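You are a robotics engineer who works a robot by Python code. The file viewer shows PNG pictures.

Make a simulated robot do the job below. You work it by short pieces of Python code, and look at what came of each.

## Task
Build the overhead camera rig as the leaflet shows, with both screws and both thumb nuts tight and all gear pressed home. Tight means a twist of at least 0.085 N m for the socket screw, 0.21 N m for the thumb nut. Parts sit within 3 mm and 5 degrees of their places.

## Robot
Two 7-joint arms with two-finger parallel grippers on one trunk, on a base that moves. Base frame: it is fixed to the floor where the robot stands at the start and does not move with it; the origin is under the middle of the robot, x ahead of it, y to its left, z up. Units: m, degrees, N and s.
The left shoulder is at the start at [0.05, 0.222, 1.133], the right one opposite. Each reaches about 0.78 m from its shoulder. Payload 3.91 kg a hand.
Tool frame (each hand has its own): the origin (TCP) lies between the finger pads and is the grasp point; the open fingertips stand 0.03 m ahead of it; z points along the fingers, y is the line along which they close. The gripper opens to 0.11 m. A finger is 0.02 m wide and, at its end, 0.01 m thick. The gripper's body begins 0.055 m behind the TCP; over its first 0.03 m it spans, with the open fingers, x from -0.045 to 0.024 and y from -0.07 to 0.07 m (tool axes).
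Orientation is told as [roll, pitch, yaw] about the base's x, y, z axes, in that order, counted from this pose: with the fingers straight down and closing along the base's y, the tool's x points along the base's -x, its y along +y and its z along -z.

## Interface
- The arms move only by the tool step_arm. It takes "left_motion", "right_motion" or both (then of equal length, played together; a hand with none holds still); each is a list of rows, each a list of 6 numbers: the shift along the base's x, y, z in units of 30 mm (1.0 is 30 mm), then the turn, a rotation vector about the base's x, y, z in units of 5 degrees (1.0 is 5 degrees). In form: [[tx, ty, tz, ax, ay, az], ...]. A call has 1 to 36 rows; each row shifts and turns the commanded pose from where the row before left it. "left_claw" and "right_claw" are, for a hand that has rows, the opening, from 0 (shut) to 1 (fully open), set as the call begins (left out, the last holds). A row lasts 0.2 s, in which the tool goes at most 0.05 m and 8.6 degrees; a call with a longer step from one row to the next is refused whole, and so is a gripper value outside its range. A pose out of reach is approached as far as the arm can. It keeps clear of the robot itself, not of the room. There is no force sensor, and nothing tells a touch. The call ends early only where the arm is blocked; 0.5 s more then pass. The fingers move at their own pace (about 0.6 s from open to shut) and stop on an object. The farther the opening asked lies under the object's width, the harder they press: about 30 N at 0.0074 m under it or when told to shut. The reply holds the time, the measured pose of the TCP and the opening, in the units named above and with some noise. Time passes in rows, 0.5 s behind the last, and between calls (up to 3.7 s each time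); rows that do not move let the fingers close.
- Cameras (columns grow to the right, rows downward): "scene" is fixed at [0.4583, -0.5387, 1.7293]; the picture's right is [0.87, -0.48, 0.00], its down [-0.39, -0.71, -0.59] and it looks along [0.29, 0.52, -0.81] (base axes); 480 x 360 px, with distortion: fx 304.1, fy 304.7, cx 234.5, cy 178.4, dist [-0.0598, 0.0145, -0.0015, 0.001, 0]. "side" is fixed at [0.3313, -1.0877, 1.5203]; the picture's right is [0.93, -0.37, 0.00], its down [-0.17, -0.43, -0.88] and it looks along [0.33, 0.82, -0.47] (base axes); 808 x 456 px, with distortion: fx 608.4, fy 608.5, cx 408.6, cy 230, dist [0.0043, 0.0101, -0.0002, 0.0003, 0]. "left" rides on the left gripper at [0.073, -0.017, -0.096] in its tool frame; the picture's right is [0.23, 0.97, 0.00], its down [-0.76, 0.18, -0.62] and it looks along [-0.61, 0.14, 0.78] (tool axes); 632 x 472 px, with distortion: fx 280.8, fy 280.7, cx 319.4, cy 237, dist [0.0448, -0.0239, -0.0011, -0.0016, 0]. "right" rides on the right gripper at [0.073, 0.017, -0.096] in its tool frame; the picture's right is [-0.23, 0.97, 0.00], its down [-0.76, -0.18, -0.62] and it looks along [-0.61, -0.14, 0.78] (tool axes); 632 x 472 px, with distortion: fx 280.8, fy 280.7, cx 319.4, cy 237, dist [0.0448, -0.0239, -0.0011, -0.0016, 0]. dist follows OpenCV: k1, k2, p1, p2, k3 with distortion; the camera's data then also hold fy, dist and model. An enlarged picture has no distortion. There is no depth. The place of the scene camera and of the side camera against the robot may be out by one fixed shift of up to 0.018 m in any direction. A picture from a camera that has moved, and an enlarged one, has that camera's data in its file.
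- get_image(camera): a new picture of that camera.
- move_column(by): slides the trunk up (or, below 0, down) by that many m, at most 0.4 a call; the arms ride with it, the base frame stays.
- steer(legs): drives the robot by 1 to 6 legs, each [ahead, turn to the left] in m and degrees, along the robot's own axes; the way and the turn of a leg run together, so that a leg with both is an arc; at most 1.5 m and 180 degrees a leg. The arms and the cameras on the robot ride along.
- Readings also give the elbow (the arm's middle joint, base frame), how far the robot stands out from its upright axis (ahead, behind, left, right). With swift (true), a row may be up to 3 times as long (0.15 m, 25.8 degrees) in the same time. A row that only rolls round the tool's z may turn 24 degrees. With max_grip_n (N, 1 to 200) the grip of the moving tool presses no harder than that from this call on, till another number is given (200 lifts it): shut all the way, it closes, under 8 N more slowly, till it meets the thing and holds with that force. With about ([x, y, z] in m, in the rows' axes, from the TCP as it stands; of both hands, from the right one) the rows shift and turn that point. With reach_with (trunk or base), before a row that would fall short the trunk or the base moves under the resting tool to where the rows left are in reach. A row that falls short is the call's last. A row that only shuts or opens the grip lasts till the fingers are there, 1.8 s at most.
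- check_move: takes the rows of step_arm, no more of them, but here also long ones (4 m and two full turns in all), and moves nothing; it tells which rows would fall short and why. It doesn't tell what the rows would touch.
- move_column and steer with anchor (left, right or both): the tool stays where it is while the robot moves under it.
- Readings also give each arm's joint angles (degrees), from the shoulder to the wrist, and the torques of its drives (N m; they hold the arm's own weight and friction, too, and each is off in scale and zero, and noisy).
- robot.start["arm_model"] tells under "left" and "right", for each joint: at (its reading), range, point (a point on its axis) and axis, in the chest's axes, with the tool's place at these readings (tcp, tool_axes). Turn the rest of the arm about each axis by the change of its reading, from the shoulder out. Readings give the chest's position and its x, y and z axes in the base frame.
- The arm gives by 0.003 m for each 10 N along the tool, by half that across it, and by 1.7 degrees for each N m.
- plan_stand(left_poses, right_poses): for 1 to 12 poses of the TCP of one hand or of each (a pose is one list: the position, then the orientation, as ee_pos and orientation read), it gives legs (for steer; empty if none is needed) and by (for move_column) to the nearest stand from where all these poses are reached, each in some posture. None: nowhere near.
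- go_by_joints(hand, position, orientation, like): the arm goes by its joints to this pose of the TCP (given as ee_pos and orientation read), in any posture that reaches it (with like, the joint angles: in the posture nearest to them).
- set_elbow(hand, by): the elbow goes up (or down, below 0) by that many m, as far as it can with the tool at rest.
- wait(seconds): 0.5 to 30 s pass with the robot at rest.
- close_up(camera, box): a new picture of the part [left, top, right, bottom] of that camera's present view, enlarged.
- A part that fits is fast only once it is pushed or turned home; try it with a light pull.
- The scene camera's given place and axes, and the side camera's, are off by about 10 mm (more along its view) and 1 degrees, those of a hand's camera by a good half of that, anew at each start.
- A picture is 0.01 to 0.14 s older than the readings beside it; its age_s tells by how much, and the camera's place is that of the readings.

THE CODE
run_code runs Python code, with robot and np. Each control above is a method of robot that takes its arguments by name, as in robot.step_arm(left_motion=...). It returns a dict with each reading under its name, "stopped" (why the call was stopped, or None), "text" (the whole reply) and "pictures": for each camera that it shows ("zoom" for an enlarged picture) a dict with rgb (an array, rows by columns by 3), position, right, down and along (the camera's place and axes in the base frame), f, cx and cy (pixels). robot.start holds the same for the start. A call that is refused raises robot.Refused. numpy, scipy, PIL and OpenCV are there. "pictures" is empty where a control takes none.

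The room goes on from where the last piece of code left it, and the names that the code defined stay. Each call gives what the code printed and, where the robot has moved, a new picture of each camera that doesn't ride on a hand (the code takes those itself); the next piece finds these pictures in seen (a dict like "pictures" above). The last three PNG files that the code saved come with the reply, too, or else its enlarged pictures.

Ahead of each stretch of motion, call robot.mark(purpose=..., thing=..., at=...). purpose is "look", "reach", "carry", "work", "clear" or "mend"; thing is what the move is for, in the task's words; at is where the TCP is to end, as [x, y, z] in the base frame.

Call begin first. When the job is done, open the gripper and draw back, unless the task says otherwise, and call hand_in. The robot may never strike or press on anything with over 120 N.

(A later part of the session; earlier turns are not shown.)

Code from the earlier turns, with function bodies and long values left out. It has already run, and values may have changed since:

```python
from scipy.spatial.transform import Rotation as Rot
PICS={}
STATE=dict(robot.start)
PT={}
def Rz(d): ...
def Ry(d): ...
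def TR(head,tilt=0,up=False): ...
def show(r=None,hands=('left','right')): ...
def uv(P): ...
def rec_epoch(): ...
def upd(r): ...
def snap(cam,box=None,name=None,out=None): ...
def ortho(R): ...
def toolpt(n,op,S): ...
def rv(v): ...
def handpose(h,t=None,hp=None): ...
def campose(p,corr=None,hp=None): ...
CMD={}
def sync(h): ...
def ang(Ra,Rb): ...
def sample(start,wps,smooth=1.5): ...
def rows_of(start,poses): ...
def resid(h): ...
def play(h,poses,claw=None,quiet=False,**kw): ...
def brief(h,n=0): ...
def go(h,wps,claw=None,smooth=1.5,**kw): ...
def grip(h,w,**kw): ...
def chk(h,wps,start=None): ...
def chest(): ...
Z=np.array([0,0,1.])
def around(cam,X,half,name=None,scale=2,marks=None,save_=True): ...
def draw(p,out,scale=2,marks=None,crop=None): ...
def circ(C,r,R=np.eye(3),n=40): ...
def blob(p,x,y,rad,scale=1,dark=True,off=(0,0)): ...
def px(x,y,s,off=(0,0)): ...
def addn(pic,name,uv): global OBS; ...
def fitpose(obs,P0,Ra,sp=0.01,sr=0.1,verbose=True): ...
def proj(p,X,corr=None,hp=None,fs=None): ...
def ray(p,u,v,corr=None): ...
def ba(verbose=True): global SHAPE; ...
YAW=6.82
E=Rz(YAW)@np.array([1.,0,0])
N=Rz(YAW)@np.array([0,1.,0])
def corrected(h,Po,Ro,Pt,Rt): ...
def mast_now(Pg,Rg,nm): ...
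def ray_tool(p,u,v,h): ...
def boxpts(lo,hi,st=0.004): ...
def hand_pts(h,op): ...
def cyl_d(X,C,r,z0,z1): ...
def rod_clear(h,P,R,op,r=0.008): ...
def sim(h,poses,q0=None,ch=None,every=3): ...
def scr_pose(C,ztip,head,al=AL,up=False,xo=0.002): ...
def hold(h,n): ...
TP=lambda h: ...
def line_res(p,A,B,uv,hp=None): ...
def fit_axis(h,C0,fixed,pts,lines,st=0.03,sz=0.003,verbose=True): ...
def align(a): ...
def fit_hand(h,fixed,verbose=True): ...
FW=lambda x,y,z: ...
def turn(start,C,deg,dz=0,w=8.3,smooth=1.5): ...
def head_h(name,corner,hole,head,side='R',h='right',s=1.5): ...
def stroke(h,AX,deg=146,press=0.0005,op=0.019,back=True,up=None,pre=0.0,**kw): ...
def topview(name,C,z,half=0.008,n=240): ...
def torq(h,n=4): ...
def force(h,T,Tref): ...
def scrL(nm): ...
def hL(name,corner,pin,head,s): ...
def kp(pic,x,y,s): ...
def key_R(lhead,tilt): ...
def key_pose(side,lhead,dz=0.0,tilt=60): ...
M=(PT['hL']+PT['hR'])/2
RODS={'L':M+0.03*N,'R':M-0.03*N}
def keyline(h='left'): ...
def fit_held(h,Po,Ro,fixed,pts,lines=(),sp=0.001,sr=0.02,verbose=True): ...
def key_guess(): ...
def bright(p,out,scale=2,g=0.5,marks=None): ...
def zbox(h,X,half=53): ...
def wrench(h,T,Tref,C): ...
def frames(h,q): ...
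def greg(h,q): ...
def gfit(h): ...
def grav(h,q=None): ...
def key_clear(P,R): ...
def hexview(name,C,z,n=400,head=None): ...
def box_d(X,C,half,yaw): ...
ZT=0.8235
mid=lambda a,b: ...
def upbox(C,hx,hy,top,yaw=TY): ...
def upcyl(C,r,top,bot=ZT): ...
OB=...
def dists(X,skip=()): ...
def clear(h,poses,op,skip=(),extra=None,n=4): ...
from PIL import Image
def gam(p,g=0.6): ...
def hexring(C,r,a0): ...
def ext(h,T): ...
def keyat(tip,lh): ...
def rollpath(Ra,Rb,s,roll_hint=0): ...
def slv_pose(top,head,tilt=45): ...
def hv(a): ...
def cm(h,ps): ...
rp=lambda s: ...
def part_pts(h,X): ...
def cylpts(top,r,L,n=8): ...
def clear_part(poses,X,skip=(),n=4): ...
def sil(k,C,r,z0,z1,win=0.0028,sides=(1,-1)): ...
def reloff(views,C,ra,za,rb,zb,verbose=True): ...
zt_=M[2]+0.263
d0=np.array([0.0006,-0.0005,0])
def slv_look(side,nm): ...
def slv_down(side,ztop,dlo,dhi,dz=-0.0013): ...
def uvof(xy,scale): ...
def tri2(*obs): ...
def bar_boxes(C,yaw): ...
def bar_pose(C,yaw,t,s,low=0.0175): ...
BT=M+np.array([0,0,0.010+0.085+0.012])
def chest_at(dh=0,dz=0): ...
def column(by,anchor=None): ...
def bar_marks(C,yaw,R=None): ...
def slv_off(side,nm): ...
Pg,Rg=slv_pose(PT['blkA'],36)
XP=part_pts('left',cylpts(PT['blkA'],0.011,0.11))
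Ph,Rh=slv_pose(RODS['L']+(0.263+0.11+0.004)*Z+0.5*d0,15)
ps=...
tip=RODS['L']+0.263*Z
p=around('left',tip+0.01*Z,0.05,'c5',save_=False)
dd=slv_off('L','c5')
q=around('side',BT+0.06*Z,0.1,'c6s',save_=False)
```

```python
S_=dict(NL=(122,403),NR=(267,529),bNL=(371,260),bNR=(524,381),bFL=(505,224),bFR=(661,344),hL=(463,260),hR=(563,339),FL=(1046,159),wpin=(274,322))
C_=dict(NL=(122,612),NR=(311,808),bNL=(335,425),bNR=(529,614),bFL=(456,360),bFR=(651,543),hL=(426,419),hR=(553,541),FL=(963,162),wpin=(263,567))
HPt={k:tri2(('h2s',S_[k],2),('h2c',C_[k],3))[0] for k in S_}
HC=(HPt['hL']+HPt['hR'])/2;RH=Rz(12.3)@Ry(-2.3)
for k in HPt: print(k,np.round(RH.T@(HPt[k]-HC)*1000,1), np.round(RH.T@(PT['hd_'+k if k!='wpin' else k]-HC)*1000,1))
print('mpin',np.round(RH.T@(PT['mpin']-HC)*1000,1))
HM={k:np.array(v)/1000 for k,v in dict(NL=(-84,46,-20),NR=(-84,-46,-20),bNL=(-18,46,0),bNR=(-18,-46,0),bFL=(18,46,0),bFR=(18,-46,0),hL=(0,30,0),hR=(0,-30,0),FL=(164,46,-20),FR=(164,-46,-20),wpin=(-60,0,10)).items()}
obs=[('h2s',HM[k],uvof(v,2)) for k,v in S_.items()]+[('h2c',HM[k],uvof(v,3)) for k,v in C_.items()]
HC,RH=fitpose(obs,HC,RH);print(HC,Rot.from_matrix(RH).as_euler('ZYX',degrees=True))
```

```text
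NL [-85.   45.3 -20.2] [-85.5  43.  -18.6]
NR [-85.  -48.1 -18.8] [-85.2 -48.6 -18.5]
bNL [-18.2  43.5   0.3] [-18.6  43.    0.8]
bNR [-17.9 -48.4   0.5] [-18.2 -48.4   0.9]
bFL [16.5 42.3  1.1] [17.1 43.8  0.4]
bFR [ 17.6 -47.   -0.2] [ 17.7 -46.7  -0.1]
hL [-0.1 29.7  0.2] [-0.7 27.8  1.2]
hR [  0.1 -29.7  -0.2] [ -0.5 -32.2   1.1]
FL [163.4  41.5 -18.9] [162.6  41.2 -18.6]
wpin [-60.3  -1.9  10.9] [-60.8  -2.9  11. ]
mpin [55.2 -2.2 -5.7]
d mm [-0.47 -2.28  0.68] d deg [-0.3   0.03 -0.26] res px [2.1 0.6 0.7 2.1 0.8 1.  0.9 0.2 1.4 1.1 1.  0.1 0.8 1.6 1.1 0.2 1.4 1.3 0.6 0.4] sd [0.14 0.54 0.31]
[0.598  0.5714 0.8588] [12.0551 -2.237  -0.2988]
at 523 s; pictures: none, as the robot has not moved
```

```python
def head_pose(C,R): return C+0.0125*R[:,2],np.c_[-R[:,1],-R[:,0],-R[:,2]]
Pg,Rg=head_pose(HC,RH);print(np.linalg.det(Rg))
HT=M+(0.217+0.032)*Z;RHT=Rz(YAW+180)
Ph,Rh=head_pose(HT+(0.263-0.217+0.005)*Z,RHT);Pd,_=head_pose(HT,RHT);print(Ph,Pd)
OB['head']=upbox(HC+0.04*RH[:,0],0.125,0.046,0.846,12);OB['hblock']=upbox(HC,0.018,0.046,0.859,12);OB['wpin']=upcyl(HC-0.06*RH[:,0],0.004,0.868);OB['mpin']=upcyl(HC+0.056*RH[:,0],0.004,0.856)
P,R=CMD['left'];rp=lambda s:rollpath(R,Rg,s,-87)
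wps=[(P-0.045*R[:,2],R,20),(np.array([0.66,0.22,1.07]),rp((0.35,0.15)),38),(np.array([0.61,0.45,0.99]),rp((0.95,0.8)),45),(Pg+0.06*RH[:,2],Rg,40)]
ps=[CMD['left']]*2+sample(CMD['left'],wps);clear('left',ps[3:],0.05,n=6);q=sim('left',ps,every=4);cm('left',ps)
def vert(xh): return TR(xh+180,0)   # fingers straight down, camera toward heading xh
print(np.round(vert(97)-Rh,2).max())
B=[(Pg,Rg,20),(Pg+0.02*Z,Rg,10),(Pg+np.array([0,-0.01,0.11]),vert(-80),35),(np.array([0.62,0.46,1.10]),vert(-125),35,7),(np.array([0.67,0.30,1.165]),vert(-195),35,7),(Ph+0.022*Z+0.02*N,vert(-258),35,7),(Ph+0.006*Z,Rh,12),(Ph,Rh,4),(Pd,Rh,20)]
ps2=sample(ps[-1],B,smooth=2);sim('left',ps2,q,every=4);cm('left',ps+ps2)
```

```text
0.9999999999999997
[0.7228 0.1142 1.1439] [0.7228 0.1142 1.0929]
clear: rodL 7.9@2, blkR 13.5@0, blkL 14.1@0, rodR 15.0@0, wpin 36.7@17, hblock 42.1@17
0 [ 33. 116. -44. 135.  53. -74. 104.] err 0.0 elb [0.48 0.36 1.29] wr [0.57 0.11 1.19]
4 [ 36. 120. -41. 140.  60. -77. 104.] err 0.0 elb [0.46 0.36 1.3 ] wr [0.55 0.1  1.22]
8 [ 50. 139. -64. 131.  83. -59.  90.] err 0.0 elb [0.36 0.39 1.32] wr [0.57 0.22 1.23]
12 [ 56. 144. -81. 117.  97. -57.  86.] err 0.0 elb [0.33 0.4  1.31] wr [0.59 0.33 1.21]
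16 [ 62. 141. -95.  93. 111. -62.  81.] err 0.0 elb [0.33 0.41 1.28] wr [0.59 0.46 1.17]
20 [  74.  132. -110.   63.  117.  -65.   73.] err 0.0 elb [0.36 0.42 1.23] wr [0.59 0.57 1.12]
check (x1): every row is in reach
0.0
0 [  74.  132. -111.   63.  117.  -65.   72.] err 0.0 elb [0.36 0.42 1.22] wr [0.59 0.57 1.12]
4 [  81.  128. -120.   59.  117.  -61.   71.] err 0.0 elb [0.37 0.42 1.2 ] wr [0.59 0.57 1.07]
8 [  66.  134. -101.   67.  118.  -71.   71.] err 0.0 elb [0.36 0.42 1.26] wr [0.6  0.56 1.17]
12 [ 59. 140. -85.  80. 116. -79.  57.] err 0.0 elb [0.34 0.41 1.29] wr [0.61 0.5  1.25]
16 [ 55. 141. -71.  87. 116. -87.  40.] err 0.0 elb [0.34 0.4  1.31] wr [0.63 0.43 1.3 ]
20 [ 54. 137. -61.  92. 116. -92.  25.] err 0.0 elb [0.36 0.4  1.31] wr [0.65 0.37 1.33]
24 [ 50. 131. -48.  93. 115. -97.   9.] err 0.0 elb [0.39 0.39 1.31] wr [0.67 0.31 1.35]
28 [  44.  121.  -35.   94.  113. -101.   -6.] err 0.0 elb [0.44 0.38 1.29] wr [0.69 0.24 1.36]
32 [  28.  109.  -11.   92.  108. -106.  -22.] err 0.0 elb [0.5  0.35 1.27] wr [0.71 0.16 1.36]
36 [   5.  108.    7.   91.  109. -102.  -33.] err 0.0 elb [0.53 0.32 1.28] wr [0.72 0.12 1.34]
40 [ 10. 101.  -1.  95. 102. -99. -31.] err 0.0 elb [0.53 0.33 1.24] wr [0.72 0.11 1.29]
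41 [ 11. 101.  -2.  96. 101. -98. -31.] err 0.0 elb [0.53 0.33 1.24] wr [0.72 0.11 1.28]
check (x2): every row is in reach
at 523 s; pictures: scene, side
```

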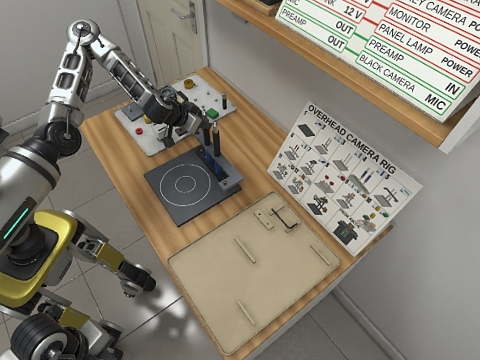

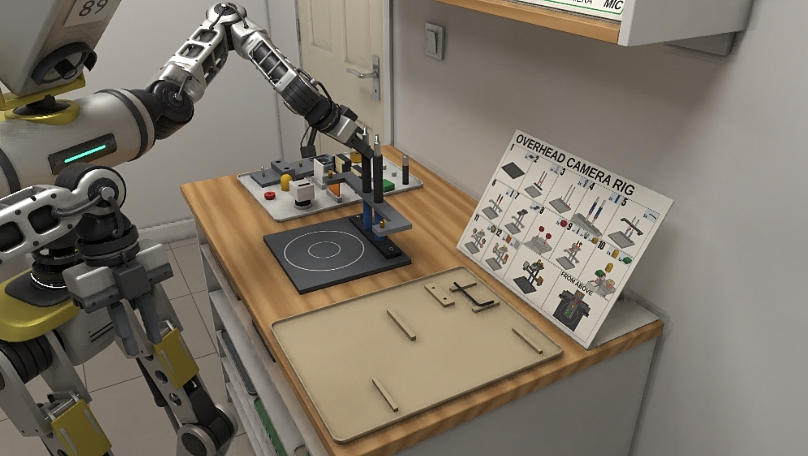

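```python
wps=[(P-0.055*R[:,2],R,18),(np.array([0.655,0.21,1.085]),rp((0.35,0.1)),35),(np.array([0.61,0.45,0.99]),rp((0.95,0.8)),45),(Pg+0.055*RH[:,2],Rg,40)]
ps=[CMD['left']]*2+sample(CMD['left'],wps);assert clear('left',ps[3:],0.052,n=4)>0.009;cm('left',ps)
robot.mark(purpose='reach',thing='head plate',at=list(Pg))
play('left',ps+[ps[-1]],claw=0.052,max_grip_n=200)
def head_marks(C,R):
    sq=lambda a,b,c,z:np.vstack([np.linspace(p,q,10) for p,q in zip([(a,c,z),(b,c,z),(b,-c,z),(a,-c,z)],[(b,c,z),(b,-c,z),(a,-c,z),(a,c,z)])])
    a=np.linspace(0,2*np.pi,30);c=lambda x,y,z,r:np.c_[x+r*np.cos(a),y+r*np.sin(a),np.full(30,z)]
    return [X@R.T+C for X in(sq(-.018,.018,.046,0),sq(-.084,.164,.046,-.02),c(0,.03,0,.008),c(0,-.03,0,.008),c(-.06,0,.01,.003),c(.056,0,-.006,.003))]
p=snap('left',None,'h3');bright(p,'a.png',2.4,0.65,marks=head_marks(HC,RH))
```

```text
clear: blkR 12.5@0, rodR 13.4@0, rodL 14.2@3, blkL 14.4@0
check (x1): every row is in reach
t528.3 n23 left [0.5968, 0.5703, 0.9247] res [ 1.4 -0.9 -1.5] [-0.18 -0.1  -0.34] op 52.6 q [78, 132, -110, 63, 113, -67, 73] tq [-6.56, 3.23, 4.27, -1.67, -0.06, 0.12, 0.03] elb [0.36 0.43 1.21] cz 1.1799
at 528 s; pictures: scene, side, a.png
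```

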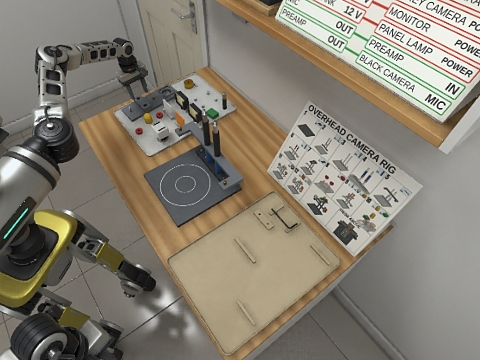

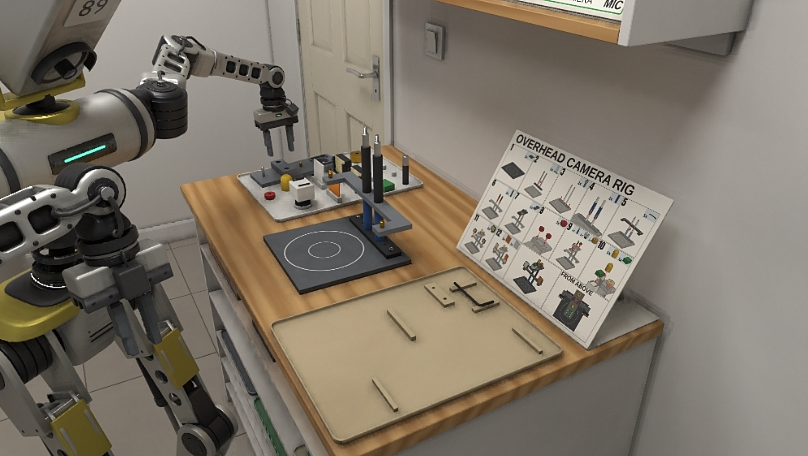

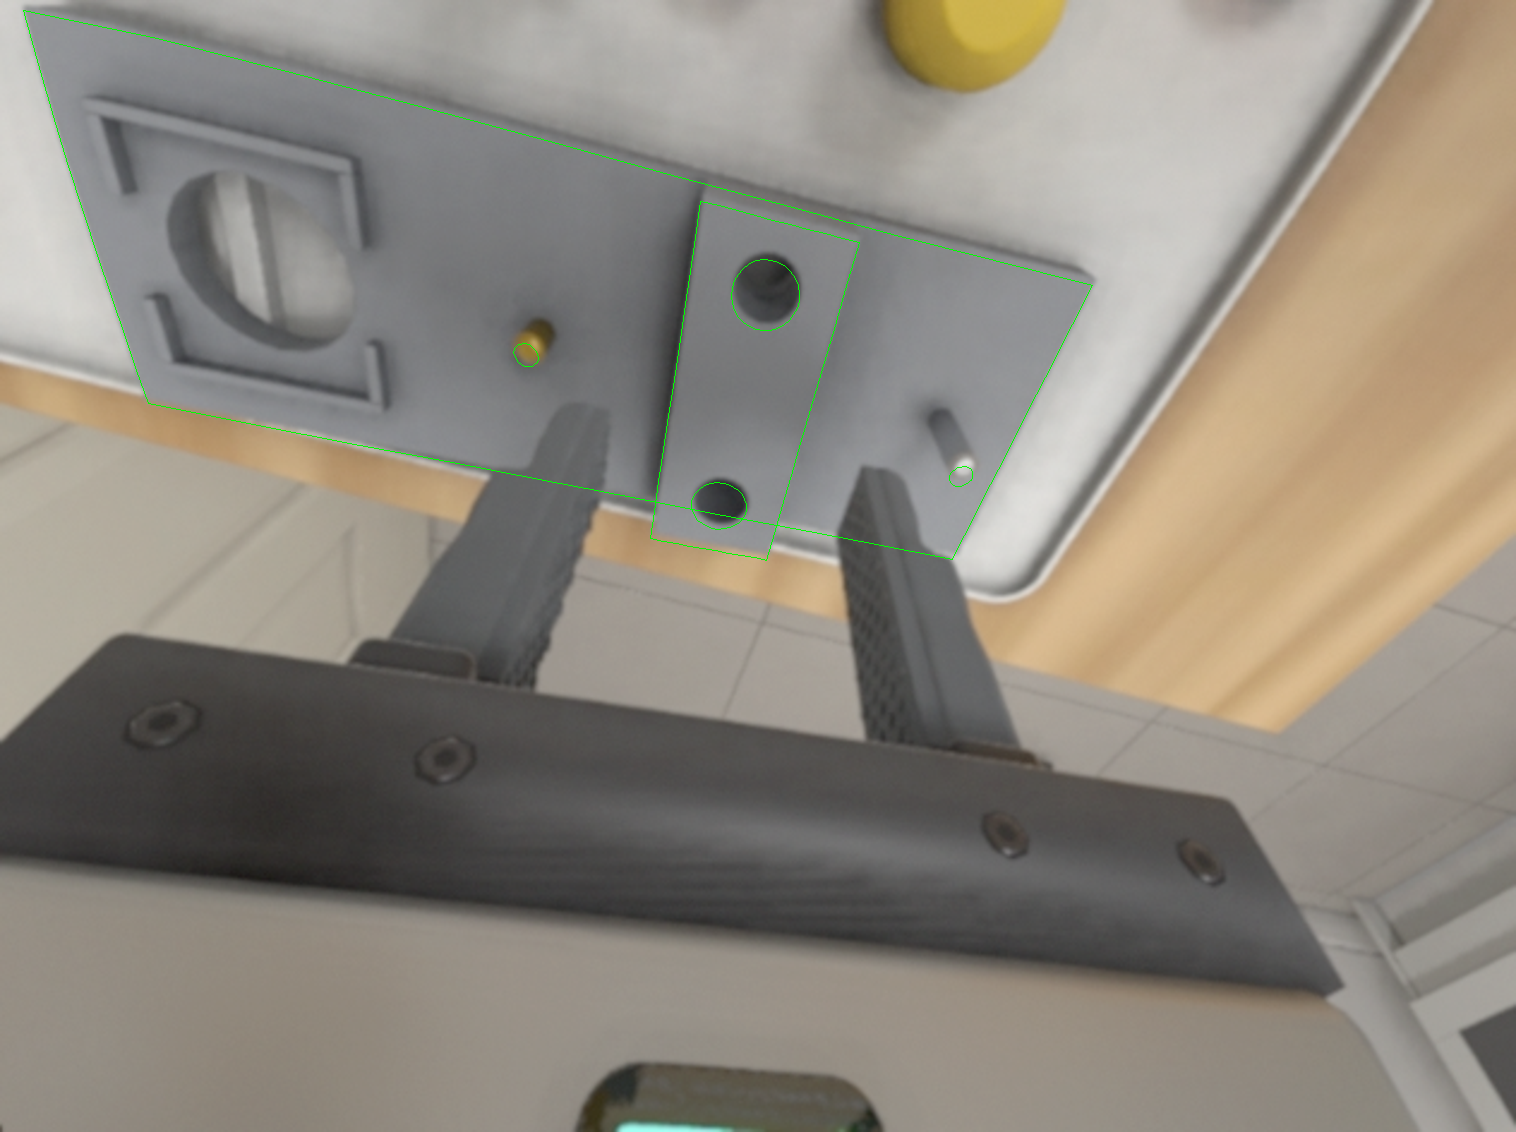

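```python
p=snap('left',[0,0,260,194],'h3z');bright(p,'c.png',2.2,0.65)
go('left',[(Pg+0.01*RH[:,2],Rg,18),(Pg,Rg,7)])
grip('left',0.0)
bb=[200,20,440,200];snap('left',bb,'h4')
robot.mark(purpose='carry',thing='head plate onto the rods',at=list(Pd))
go('left',[(Pg+0.02*Z,Rg,10)])
p=snap('left',bb,'h5')
Image.fromarray(np.hstack([gam(PICS[k]) for k in('h4','h5')])).save('a.png')
q=snap('side',[240,125,374,201],'h5s');bright(q,'b.png',1.6,0.8,marks=head_marks(HC+0.02*Z,RH))
force('left',ext('left',STATE['left_joint torques']),0)
```

```text
t529.8 n6 left [0.598, 0.5706, 0.8719] res [ 0.5 -0.8  0.6] [-0.11  0.02 -0.14] op 52.6 q [86, 129, -120, 59, 112, -62, 72] tq [-5.82, 0.46, 3.73, -1.82, 0.02, 0.08, 0.03] elb [0.37 0.43 1.18] cz 1.1799
t530.4 n1 left [0.5977, 0.5706, 0.8719] res [ 0.2 -0.8  0.6] [-0.2  -0.01  0.26] op 35.5 q [86, 129, -120, 59, 112, -62, 73] tq [-5.87, 1.01, 3.84, -1.37, -0.01, 0.16, 0.0] elb [0.37 0.43 1.18] cz 1.1799
t531.5 n4 left [0.5974, 0.5713, 0.8921] res [-0.1 -0.1  0.8] [-0.15  0.21  0.16] op 35.5 q [83, 130, -116, 60, 112, -64, 73] tq [-6.34, 1.92, 4.61, -2.05, 0.13, 0.07, -0.04] elb [0.37 0.43 1.19] cz 1.1799
force of the hand [-0.3  0.   4.2]
at 532 s; pictures: scene, side, c.png, a.png, b.png
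```

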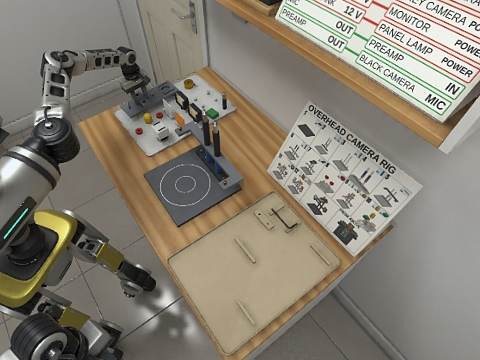

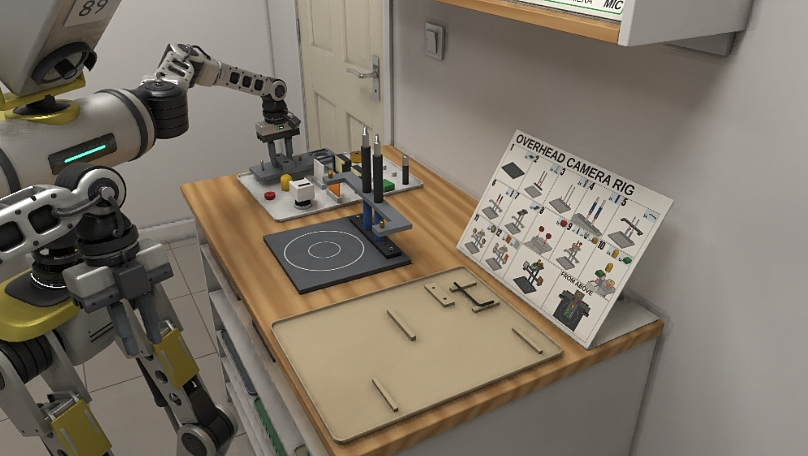

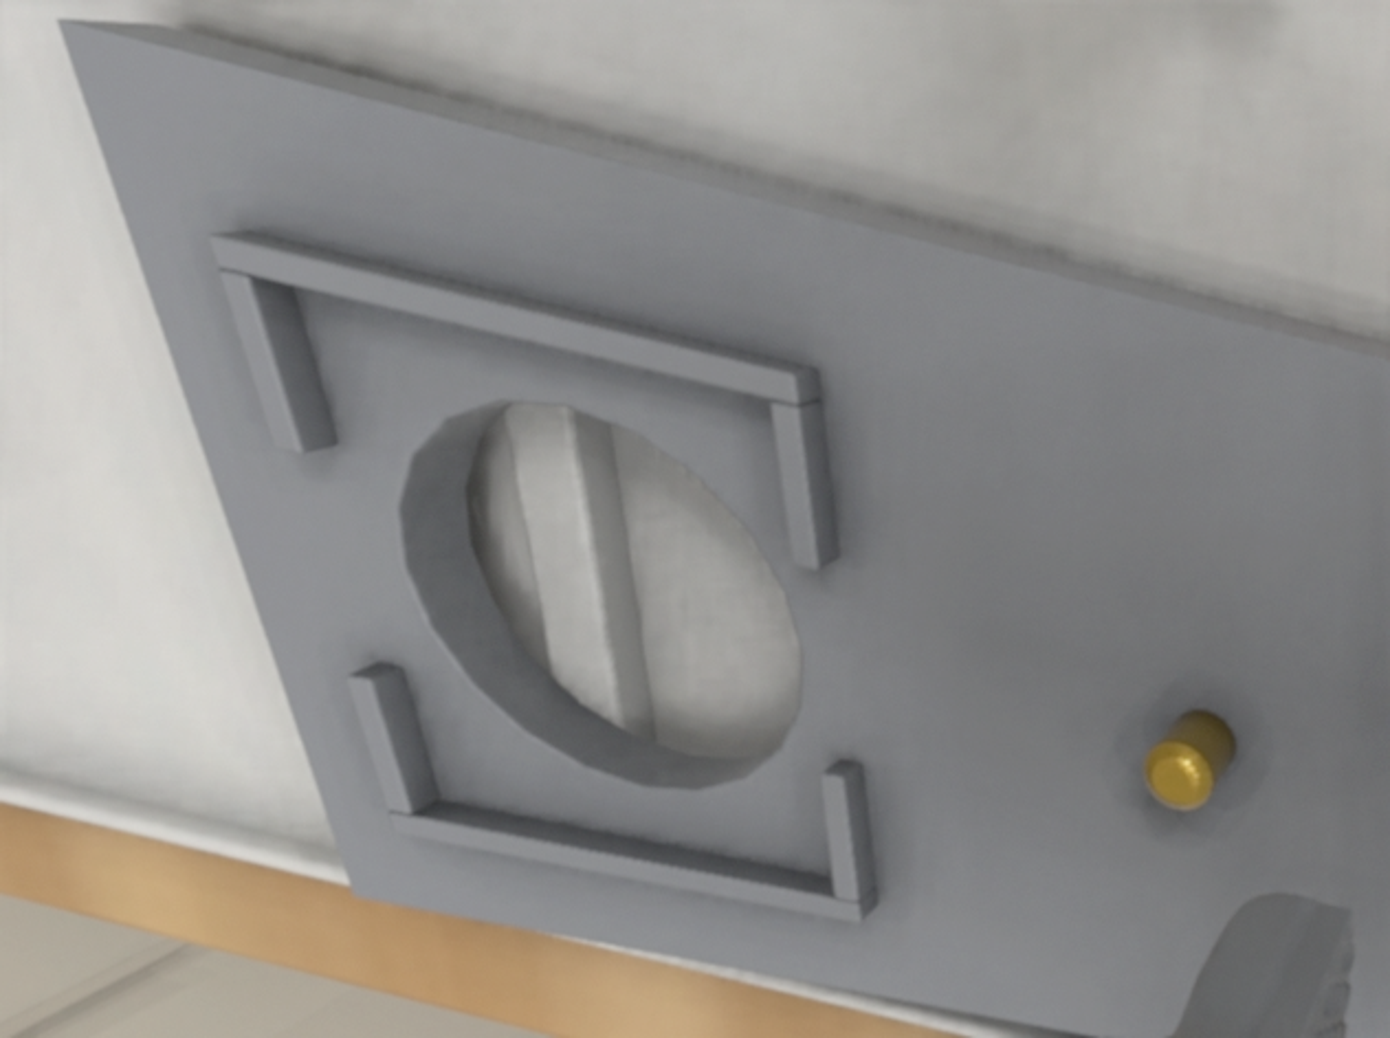

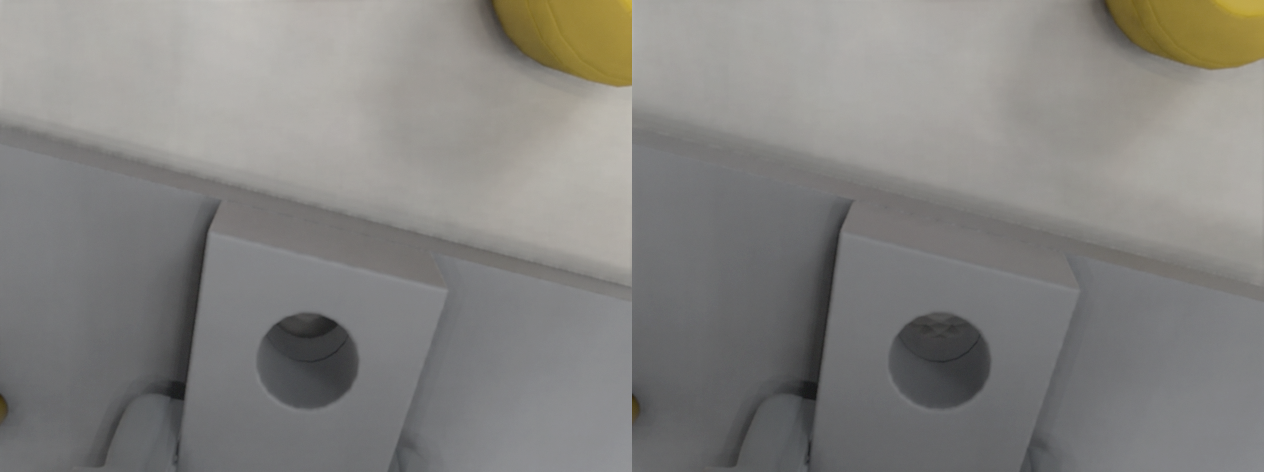

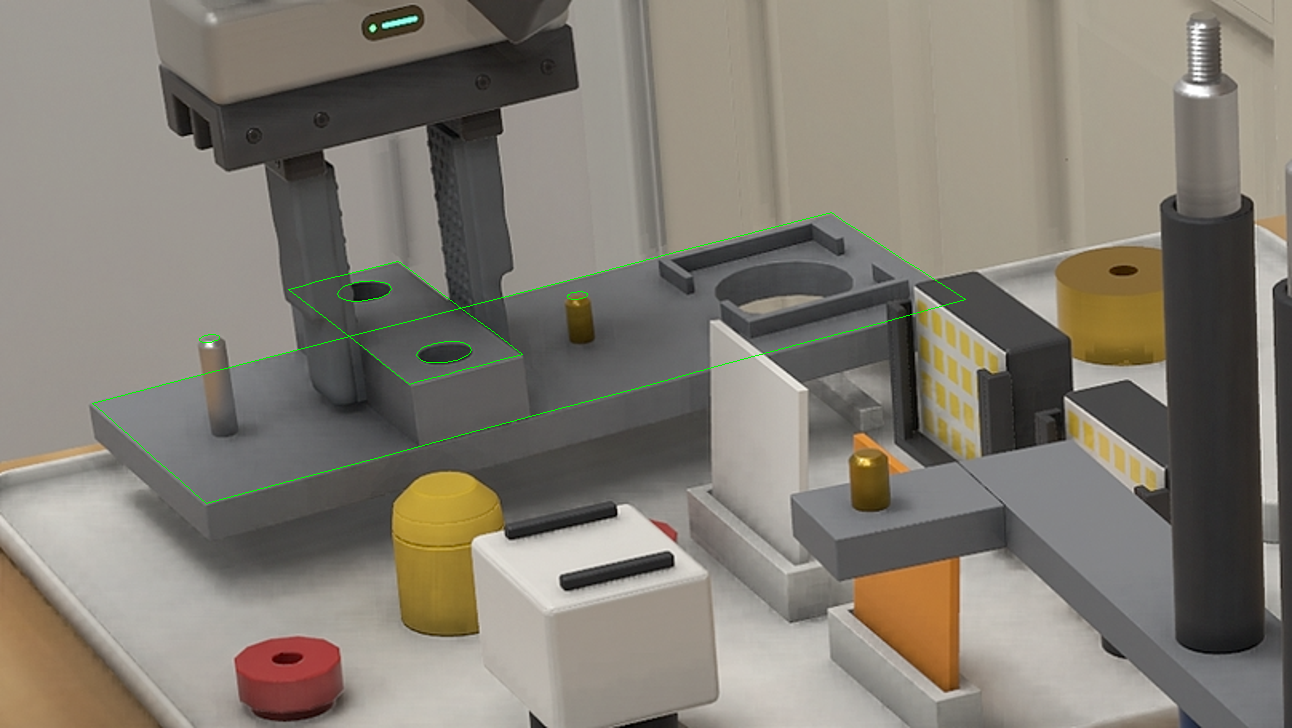

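```python
for k in('head','hblock','wpin','mpin'): OB.pop(k)
C0=HC+0.02*Z;XP=part_pts('left',boxpts((-.084,-.046,-.032),(.164,.046,-.02),0.008)@RH.T+C0)
B=[(Pg+np.array([0,-0.005,0.11]),vert(-80),32),(np.array([0.615,0.47,1.11]),vert(-120),35,7),(np.array([0.665,0.31,1.17]),vert(-190),35,7),(Ph+0.024*Z+0.03*N,vert(-255),35,7),(Ph+0.006*Z,Rh,12),(Ph,Rh,4)]
ps=sample(CMD['left'],B,smooth=2);clear('left',ps,0.036);clear_part(ps,XP,skip=('table',));clear_part(ps[:-6],XP,skip=('table',));cm('left',ps);print(len(ps))
```

```text
clear: rodL 27.3@34, rodR 27.3@34, table 45.3@0, foam 63.3@0
part clear: rodL 5.0@34, rodR 5.0@34, foam 27.7@0, lampA 31.0@1
part clear: foam 27.7@0, rodL 28.5@28, lampA 31.0@1, rodR 32.0@28
check (x1): every row is in reach
35
at 532 s; pictures: scene, side
```

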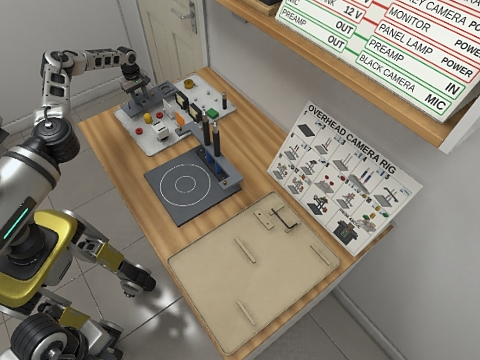

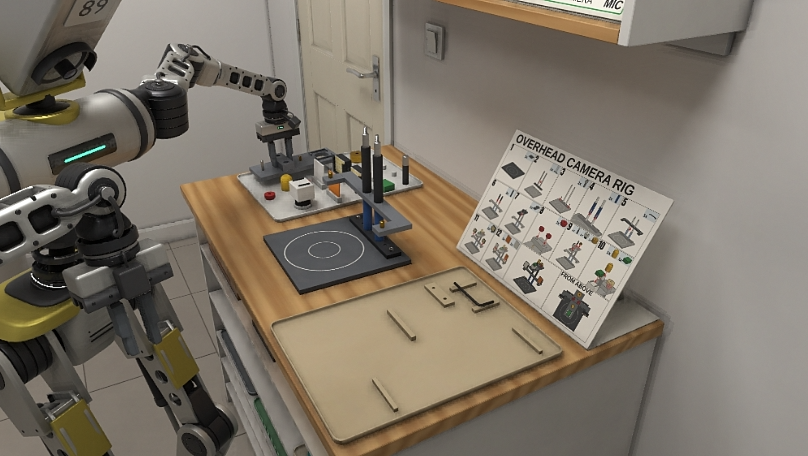

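```python
play('left',ps+[ps[-1]])
Ch=HT+(0.263-0.217+0.005)*Z
q=around('side',Ch-0.03*E,0.135,'h6s',save_=False);bright(q,'b.png',2,0.8,marks=head_marks(Ch,RHT))
q=around('scene',Ch-0.035*E,0.14,'h6c',save_=False);bright(q,'c.png',3,0.8,marks=head_marks(Ch,RHT))
p=snap('left',bb,'h6');bright(p,'a.png',1.5,0.7)
```

```text
t539.0 n36 left [0.7245, 0.1133, 1.1442] res [ 1.7 -0.9  0.3] [ 0.19  0.12 -0.12] op 35.5 q [5, 112, 3, 91, 112, -97, -34] tq [6.95, 11.11, 5.53, -1.93, 0.03, -0.08, 0.03] elb [0.52 0.32 1.29] cz 1.1803
at 539 s; pictures: scene, side, b.png, c.png, a.png
```

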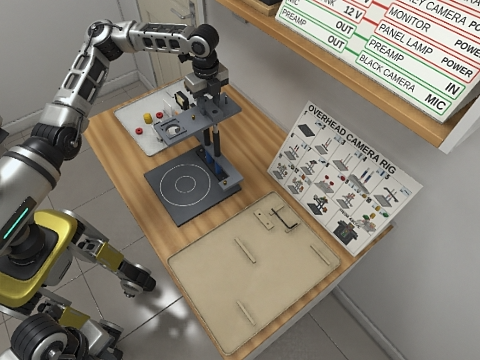

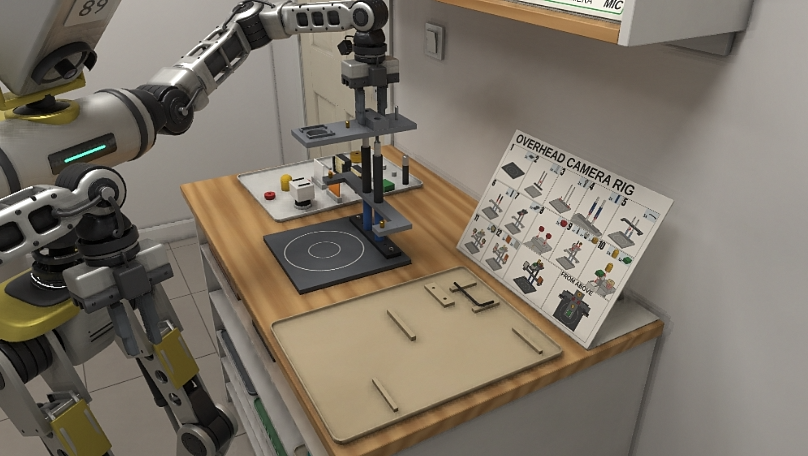

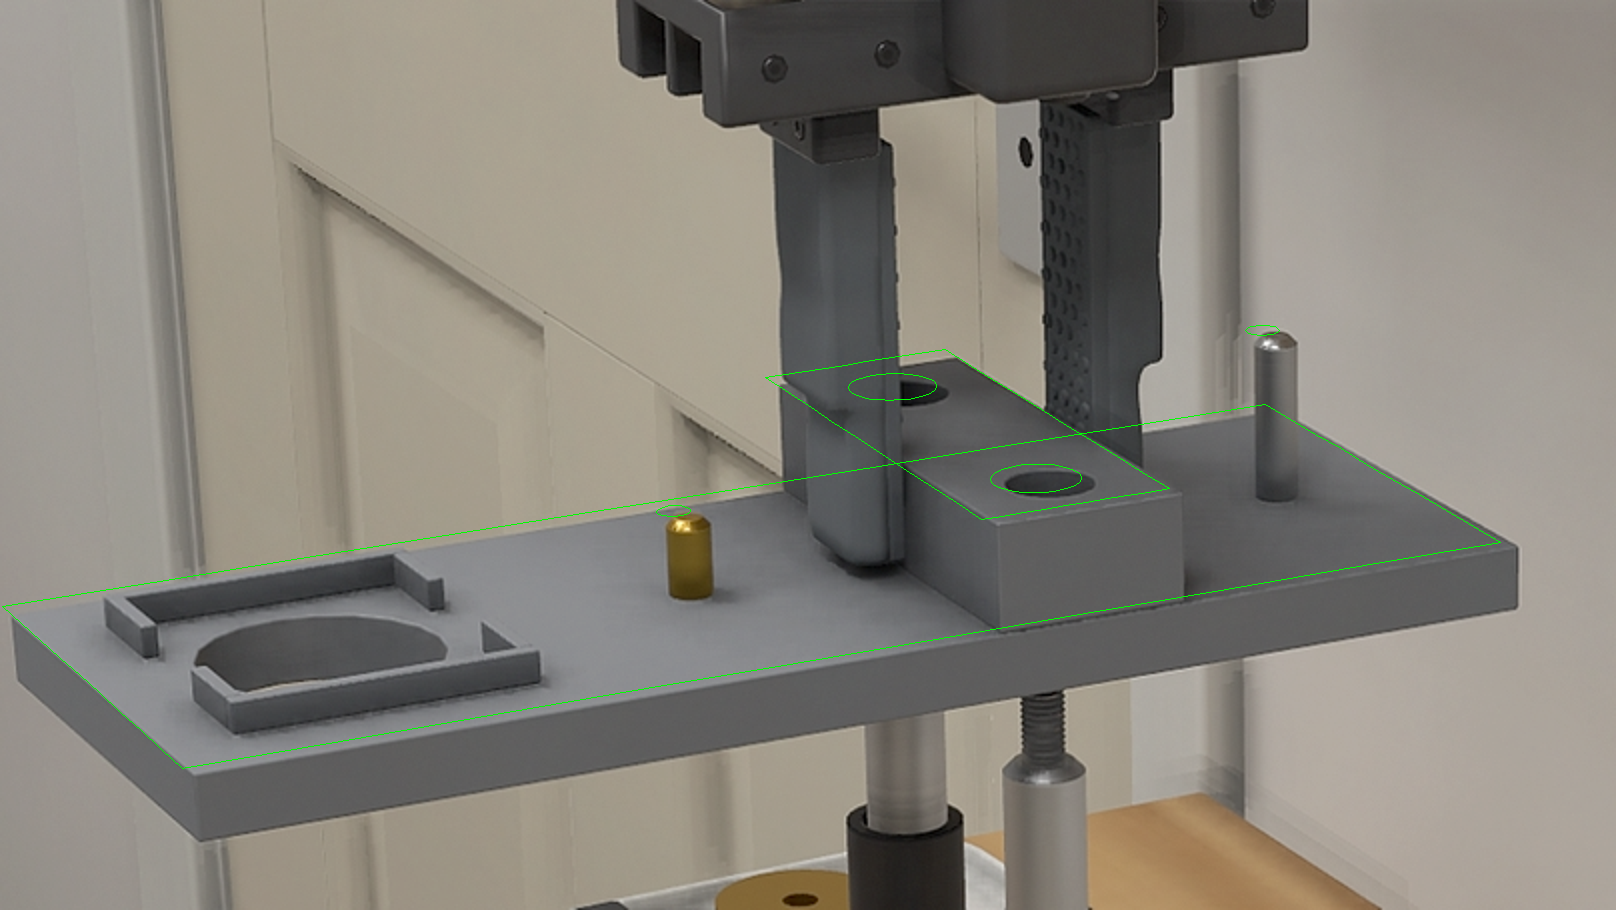

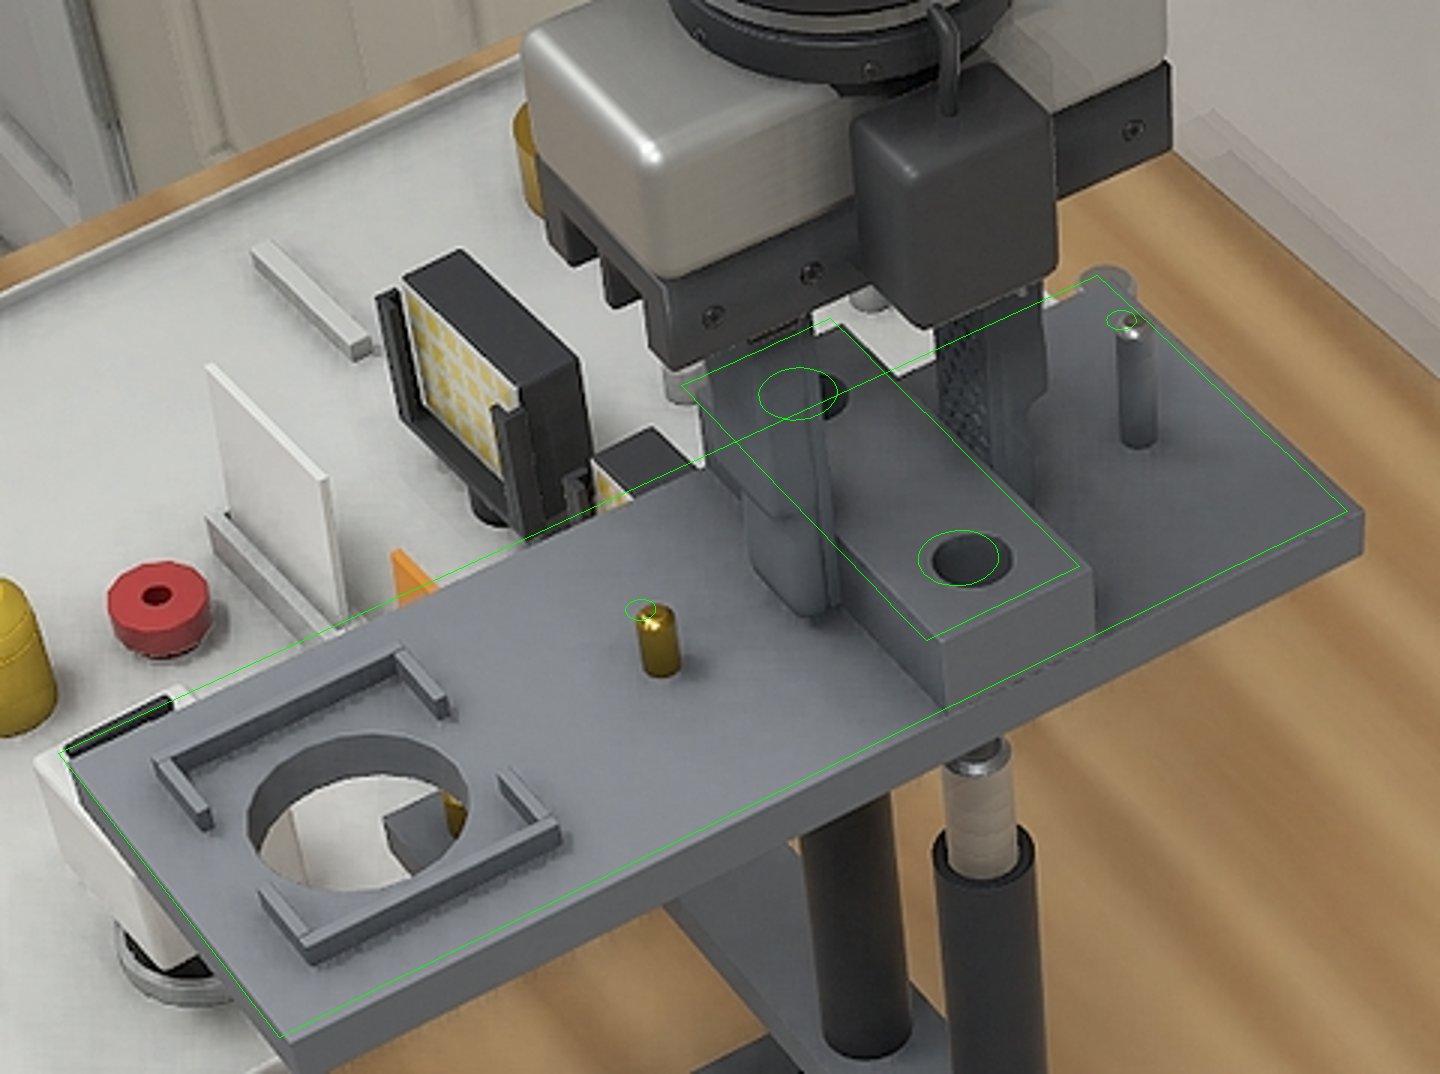

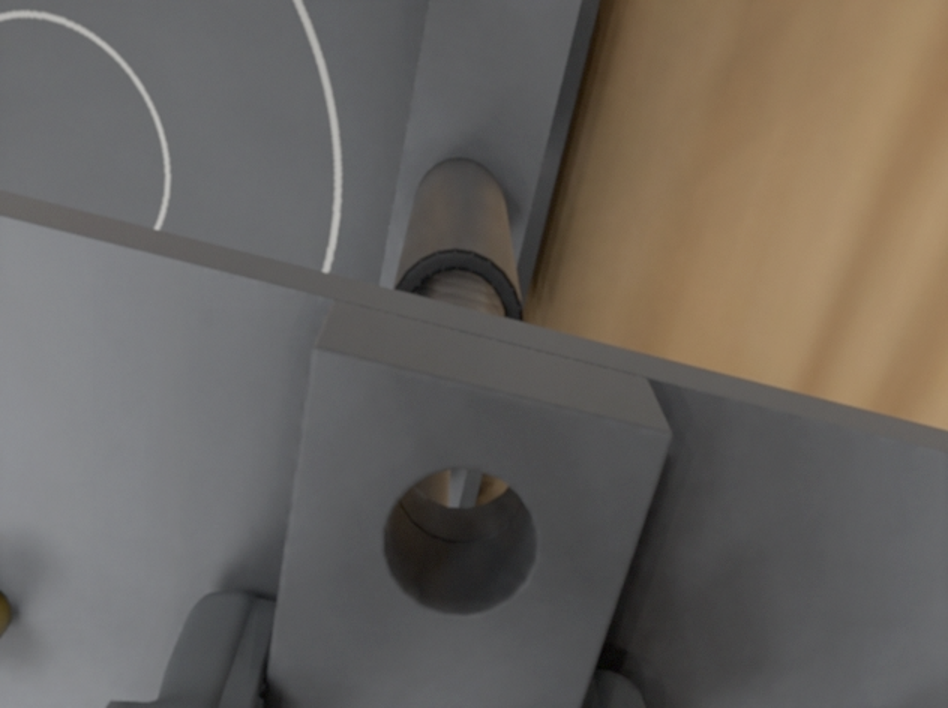

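```python
S_=dict(FR=(12,617),FL=(195,775),NL=(1517,547),bFL=(997,525),bNL=(1182,493),bNR=(957,358),bFR=(780,386),hL=(1049,484),wpin=(1276,337))
C_=dict(FR=(69,763),FL=(289,1045),NL=(1363,514),bFL=(943,645),bNL=(1092,571),bNR=(843,327),hL=(972,560),wpin=(1133,323))
obs=[('h6s',HM[k],uvof(v,2)) for k,v in S_.items()]+[('h6c',HM[k],uvof(v,3)) for k,v in C_.items()]
Po,Ro=fitpose(obs,Ch,RHT)
for k in('h6s','h6c'): print(k,np.round(np.array(sil(k,RODS['R'],0.0075,zt_-.038,zt_-.025)[1:])*1000,2))
# camera frame and pins in the head's own axes
FS_=dict(f1=(105,600),f2=(398,551),f3=(231,704),f4=(540,651),mp=(688,519))
FC_=dict(f1=(154,763),f2=(400,646),f3=(309,949),f4=(559,826),mp=(655,612))
for k in FS_: X,e=tri2(('h6s',FS_[k],2),('h6c',FC_[k],3));print(k,np.round(Ro.T@(X-Po)*1000,1),round(e*1000,1))
# in-hand check with the hand camera: the left hole
Ph_,Rh_=handpose('left');o,d=ray(PICS['h6'],*uvof((461,540),1.5));X=o+d*(Po[2]-o[2])/d[2];print('hole by hand cam - rod',np.round(Rz(-YAW)@(X-RODS['L'])*1000,1))
```

```text
d mm [ 1.44 -2.34 -0.78] d deg [-0.5  -0.09 -0.04] res px [2.1 0.8 1.3 1.1 0.2 0.6 0.8 0.1 0.5 1.2 1.4 1.  1.5 0.2 0.3 1.2 1.1] sd [0.14 0.34 0.15]
h6s [0.22 7.42]
h6c [0.27 7.42]
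f1 [152.8 -30.1 -14.1] 0.0
f2 [ 98.  -30.9 -14.1] 0.4
f3 [152.   31.6 -14.2] 0.3
f4 [ 97.1  31.6 -14. ] 0.1
mp [54.9 -1.9 -6.8] 0.2
hole by hand cam - rod [  1.6  -1.4 299.2]
at 539 s; pictures: none, as the robot has not moved
```

```python
P,R=corrected('left',Po+0.00045*N,Ro,Ch+0.0002*E,RHT);dzh=HT[2]-Ch[2]
ps=sample(CMD['left'],[(P-0.002*Z,R,2,0.4),(P-0.017*Z,R,8),(P-0.032*Z,R,4)])
play('left',ps);force('left',ext('left',STATE['left_joint torques']),0)
p=snap('left',bb,'h7');bright(p,'a.png',1.5,0.7)
q=around('side',Ch-0.03*E-0.03*Z,0.135,'h7s',save_=False);bright(q,'b.png',1.6,0.8,marks=head_marks(Ch-0.032*Z,RHT))
```

```text
t541.2 n9 left [0.7221, 0.1146, 1.1127] res [ 0.7 -1.2  0. ] [-0.1  -0.   -0.06] op 35.5 q [8, 109, -3, 94, 109, -94, -33] tq [6.29, 10.73, 5.3, -1.62, -0.1, -0.34, 0.04] elb [0.52 0.32 1.28] cz 1.1808
force of the hand [-0.7  1.5  2.2]
at 541 s; pictures: scene, side, a.png, b.png
```

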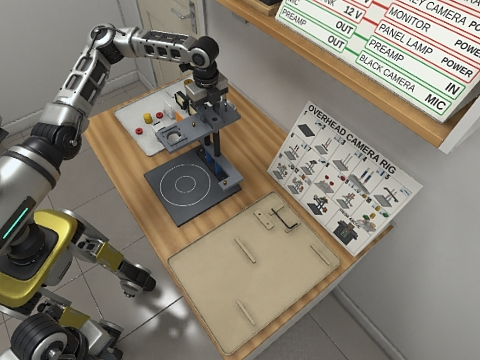

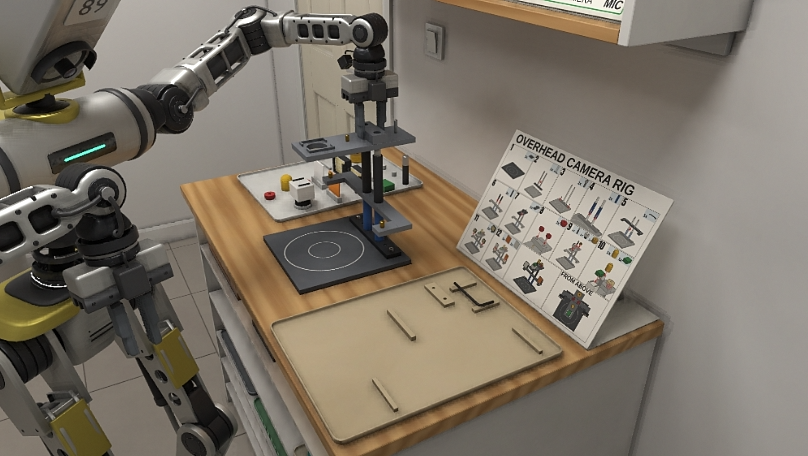

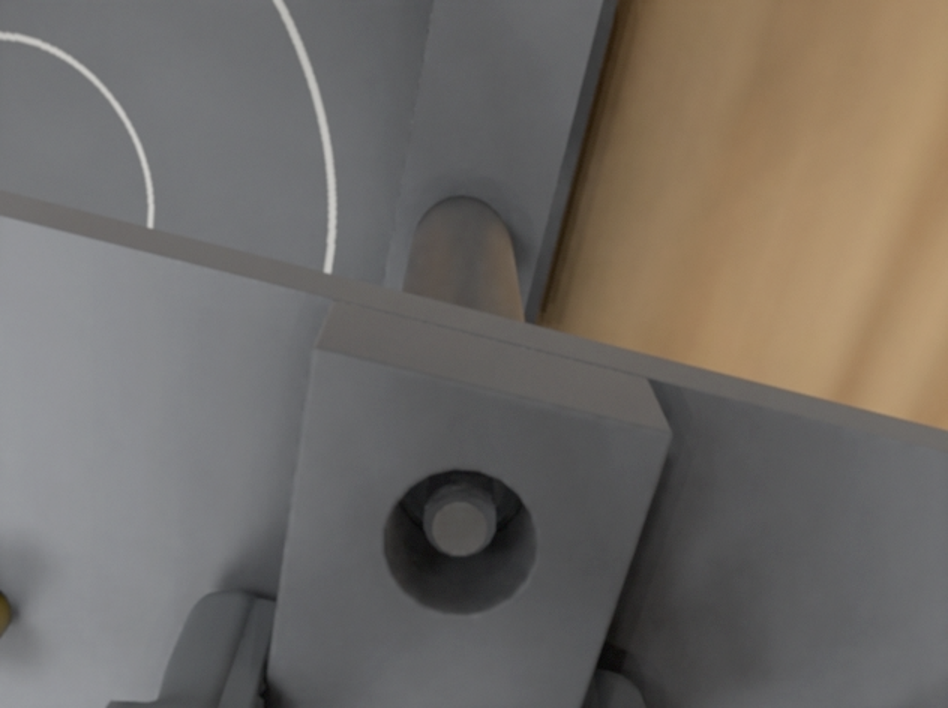

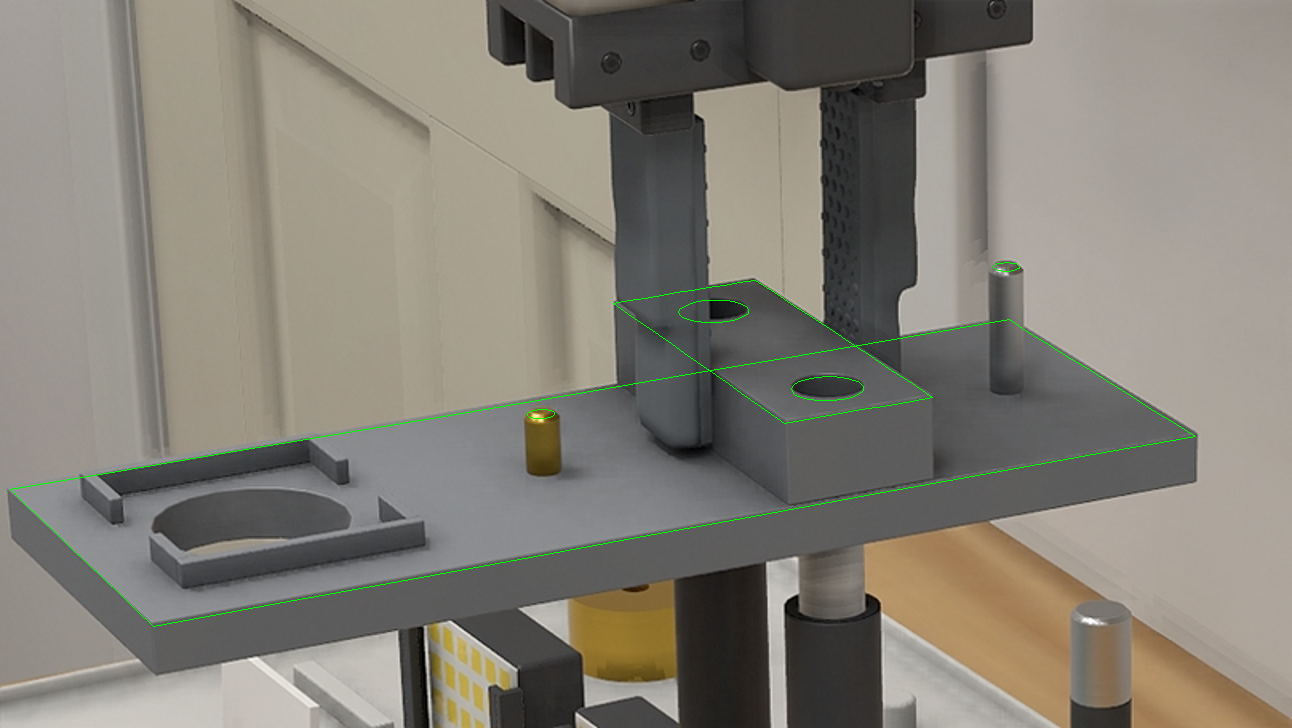

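```python
Pd=P+dzh*Z-0.0003*N
go('left',[(Pd+0.003*Z,R,7),(Pd-0.0004*Z,R,2)]);force('left',ext('left',STATE['left_joint torques']),0)
p=snap('left',[260,80,366,160],'h8');bright(p,'a.png',1.5,0.7)
q=around('side',HT-0.03*E,0.135,'h8s',save_=False);bright(q,'b.png',1.6,0.8,marks=head_marks(HT,RHT))
q=around('side',PT['nutA'],0.03,'n1s',save_=False);c=proj(q,PT['nutA']);draw(q,'c.png',7,crop=(int(c[0])-70,int(c[1])-40,int(c[0])+70,int(c[1])+60),marks=[circ(PT['nutA'],0.015),circ(PT['nutA']*[1,1,0]+ZT*Z,0.012)])
```

```text
t542.9 n6 left [0.7224, 0.1156, 1.0934] res [1.  0.1 0.1] [-0.09 -0.1  -0.16] op 35.5 q [9, 107, -6, 96, 107, -92, -32] tq [5.41, 11.34, 5.47, -1.61, 0.05, -0.34, -0.01] elb [0.52 0.32 1.27] cz 1.1808
force of the hand [-1.   1.4  2.3]
at 543 s; pictures: scene, side, a.png, b.png, c.png
```

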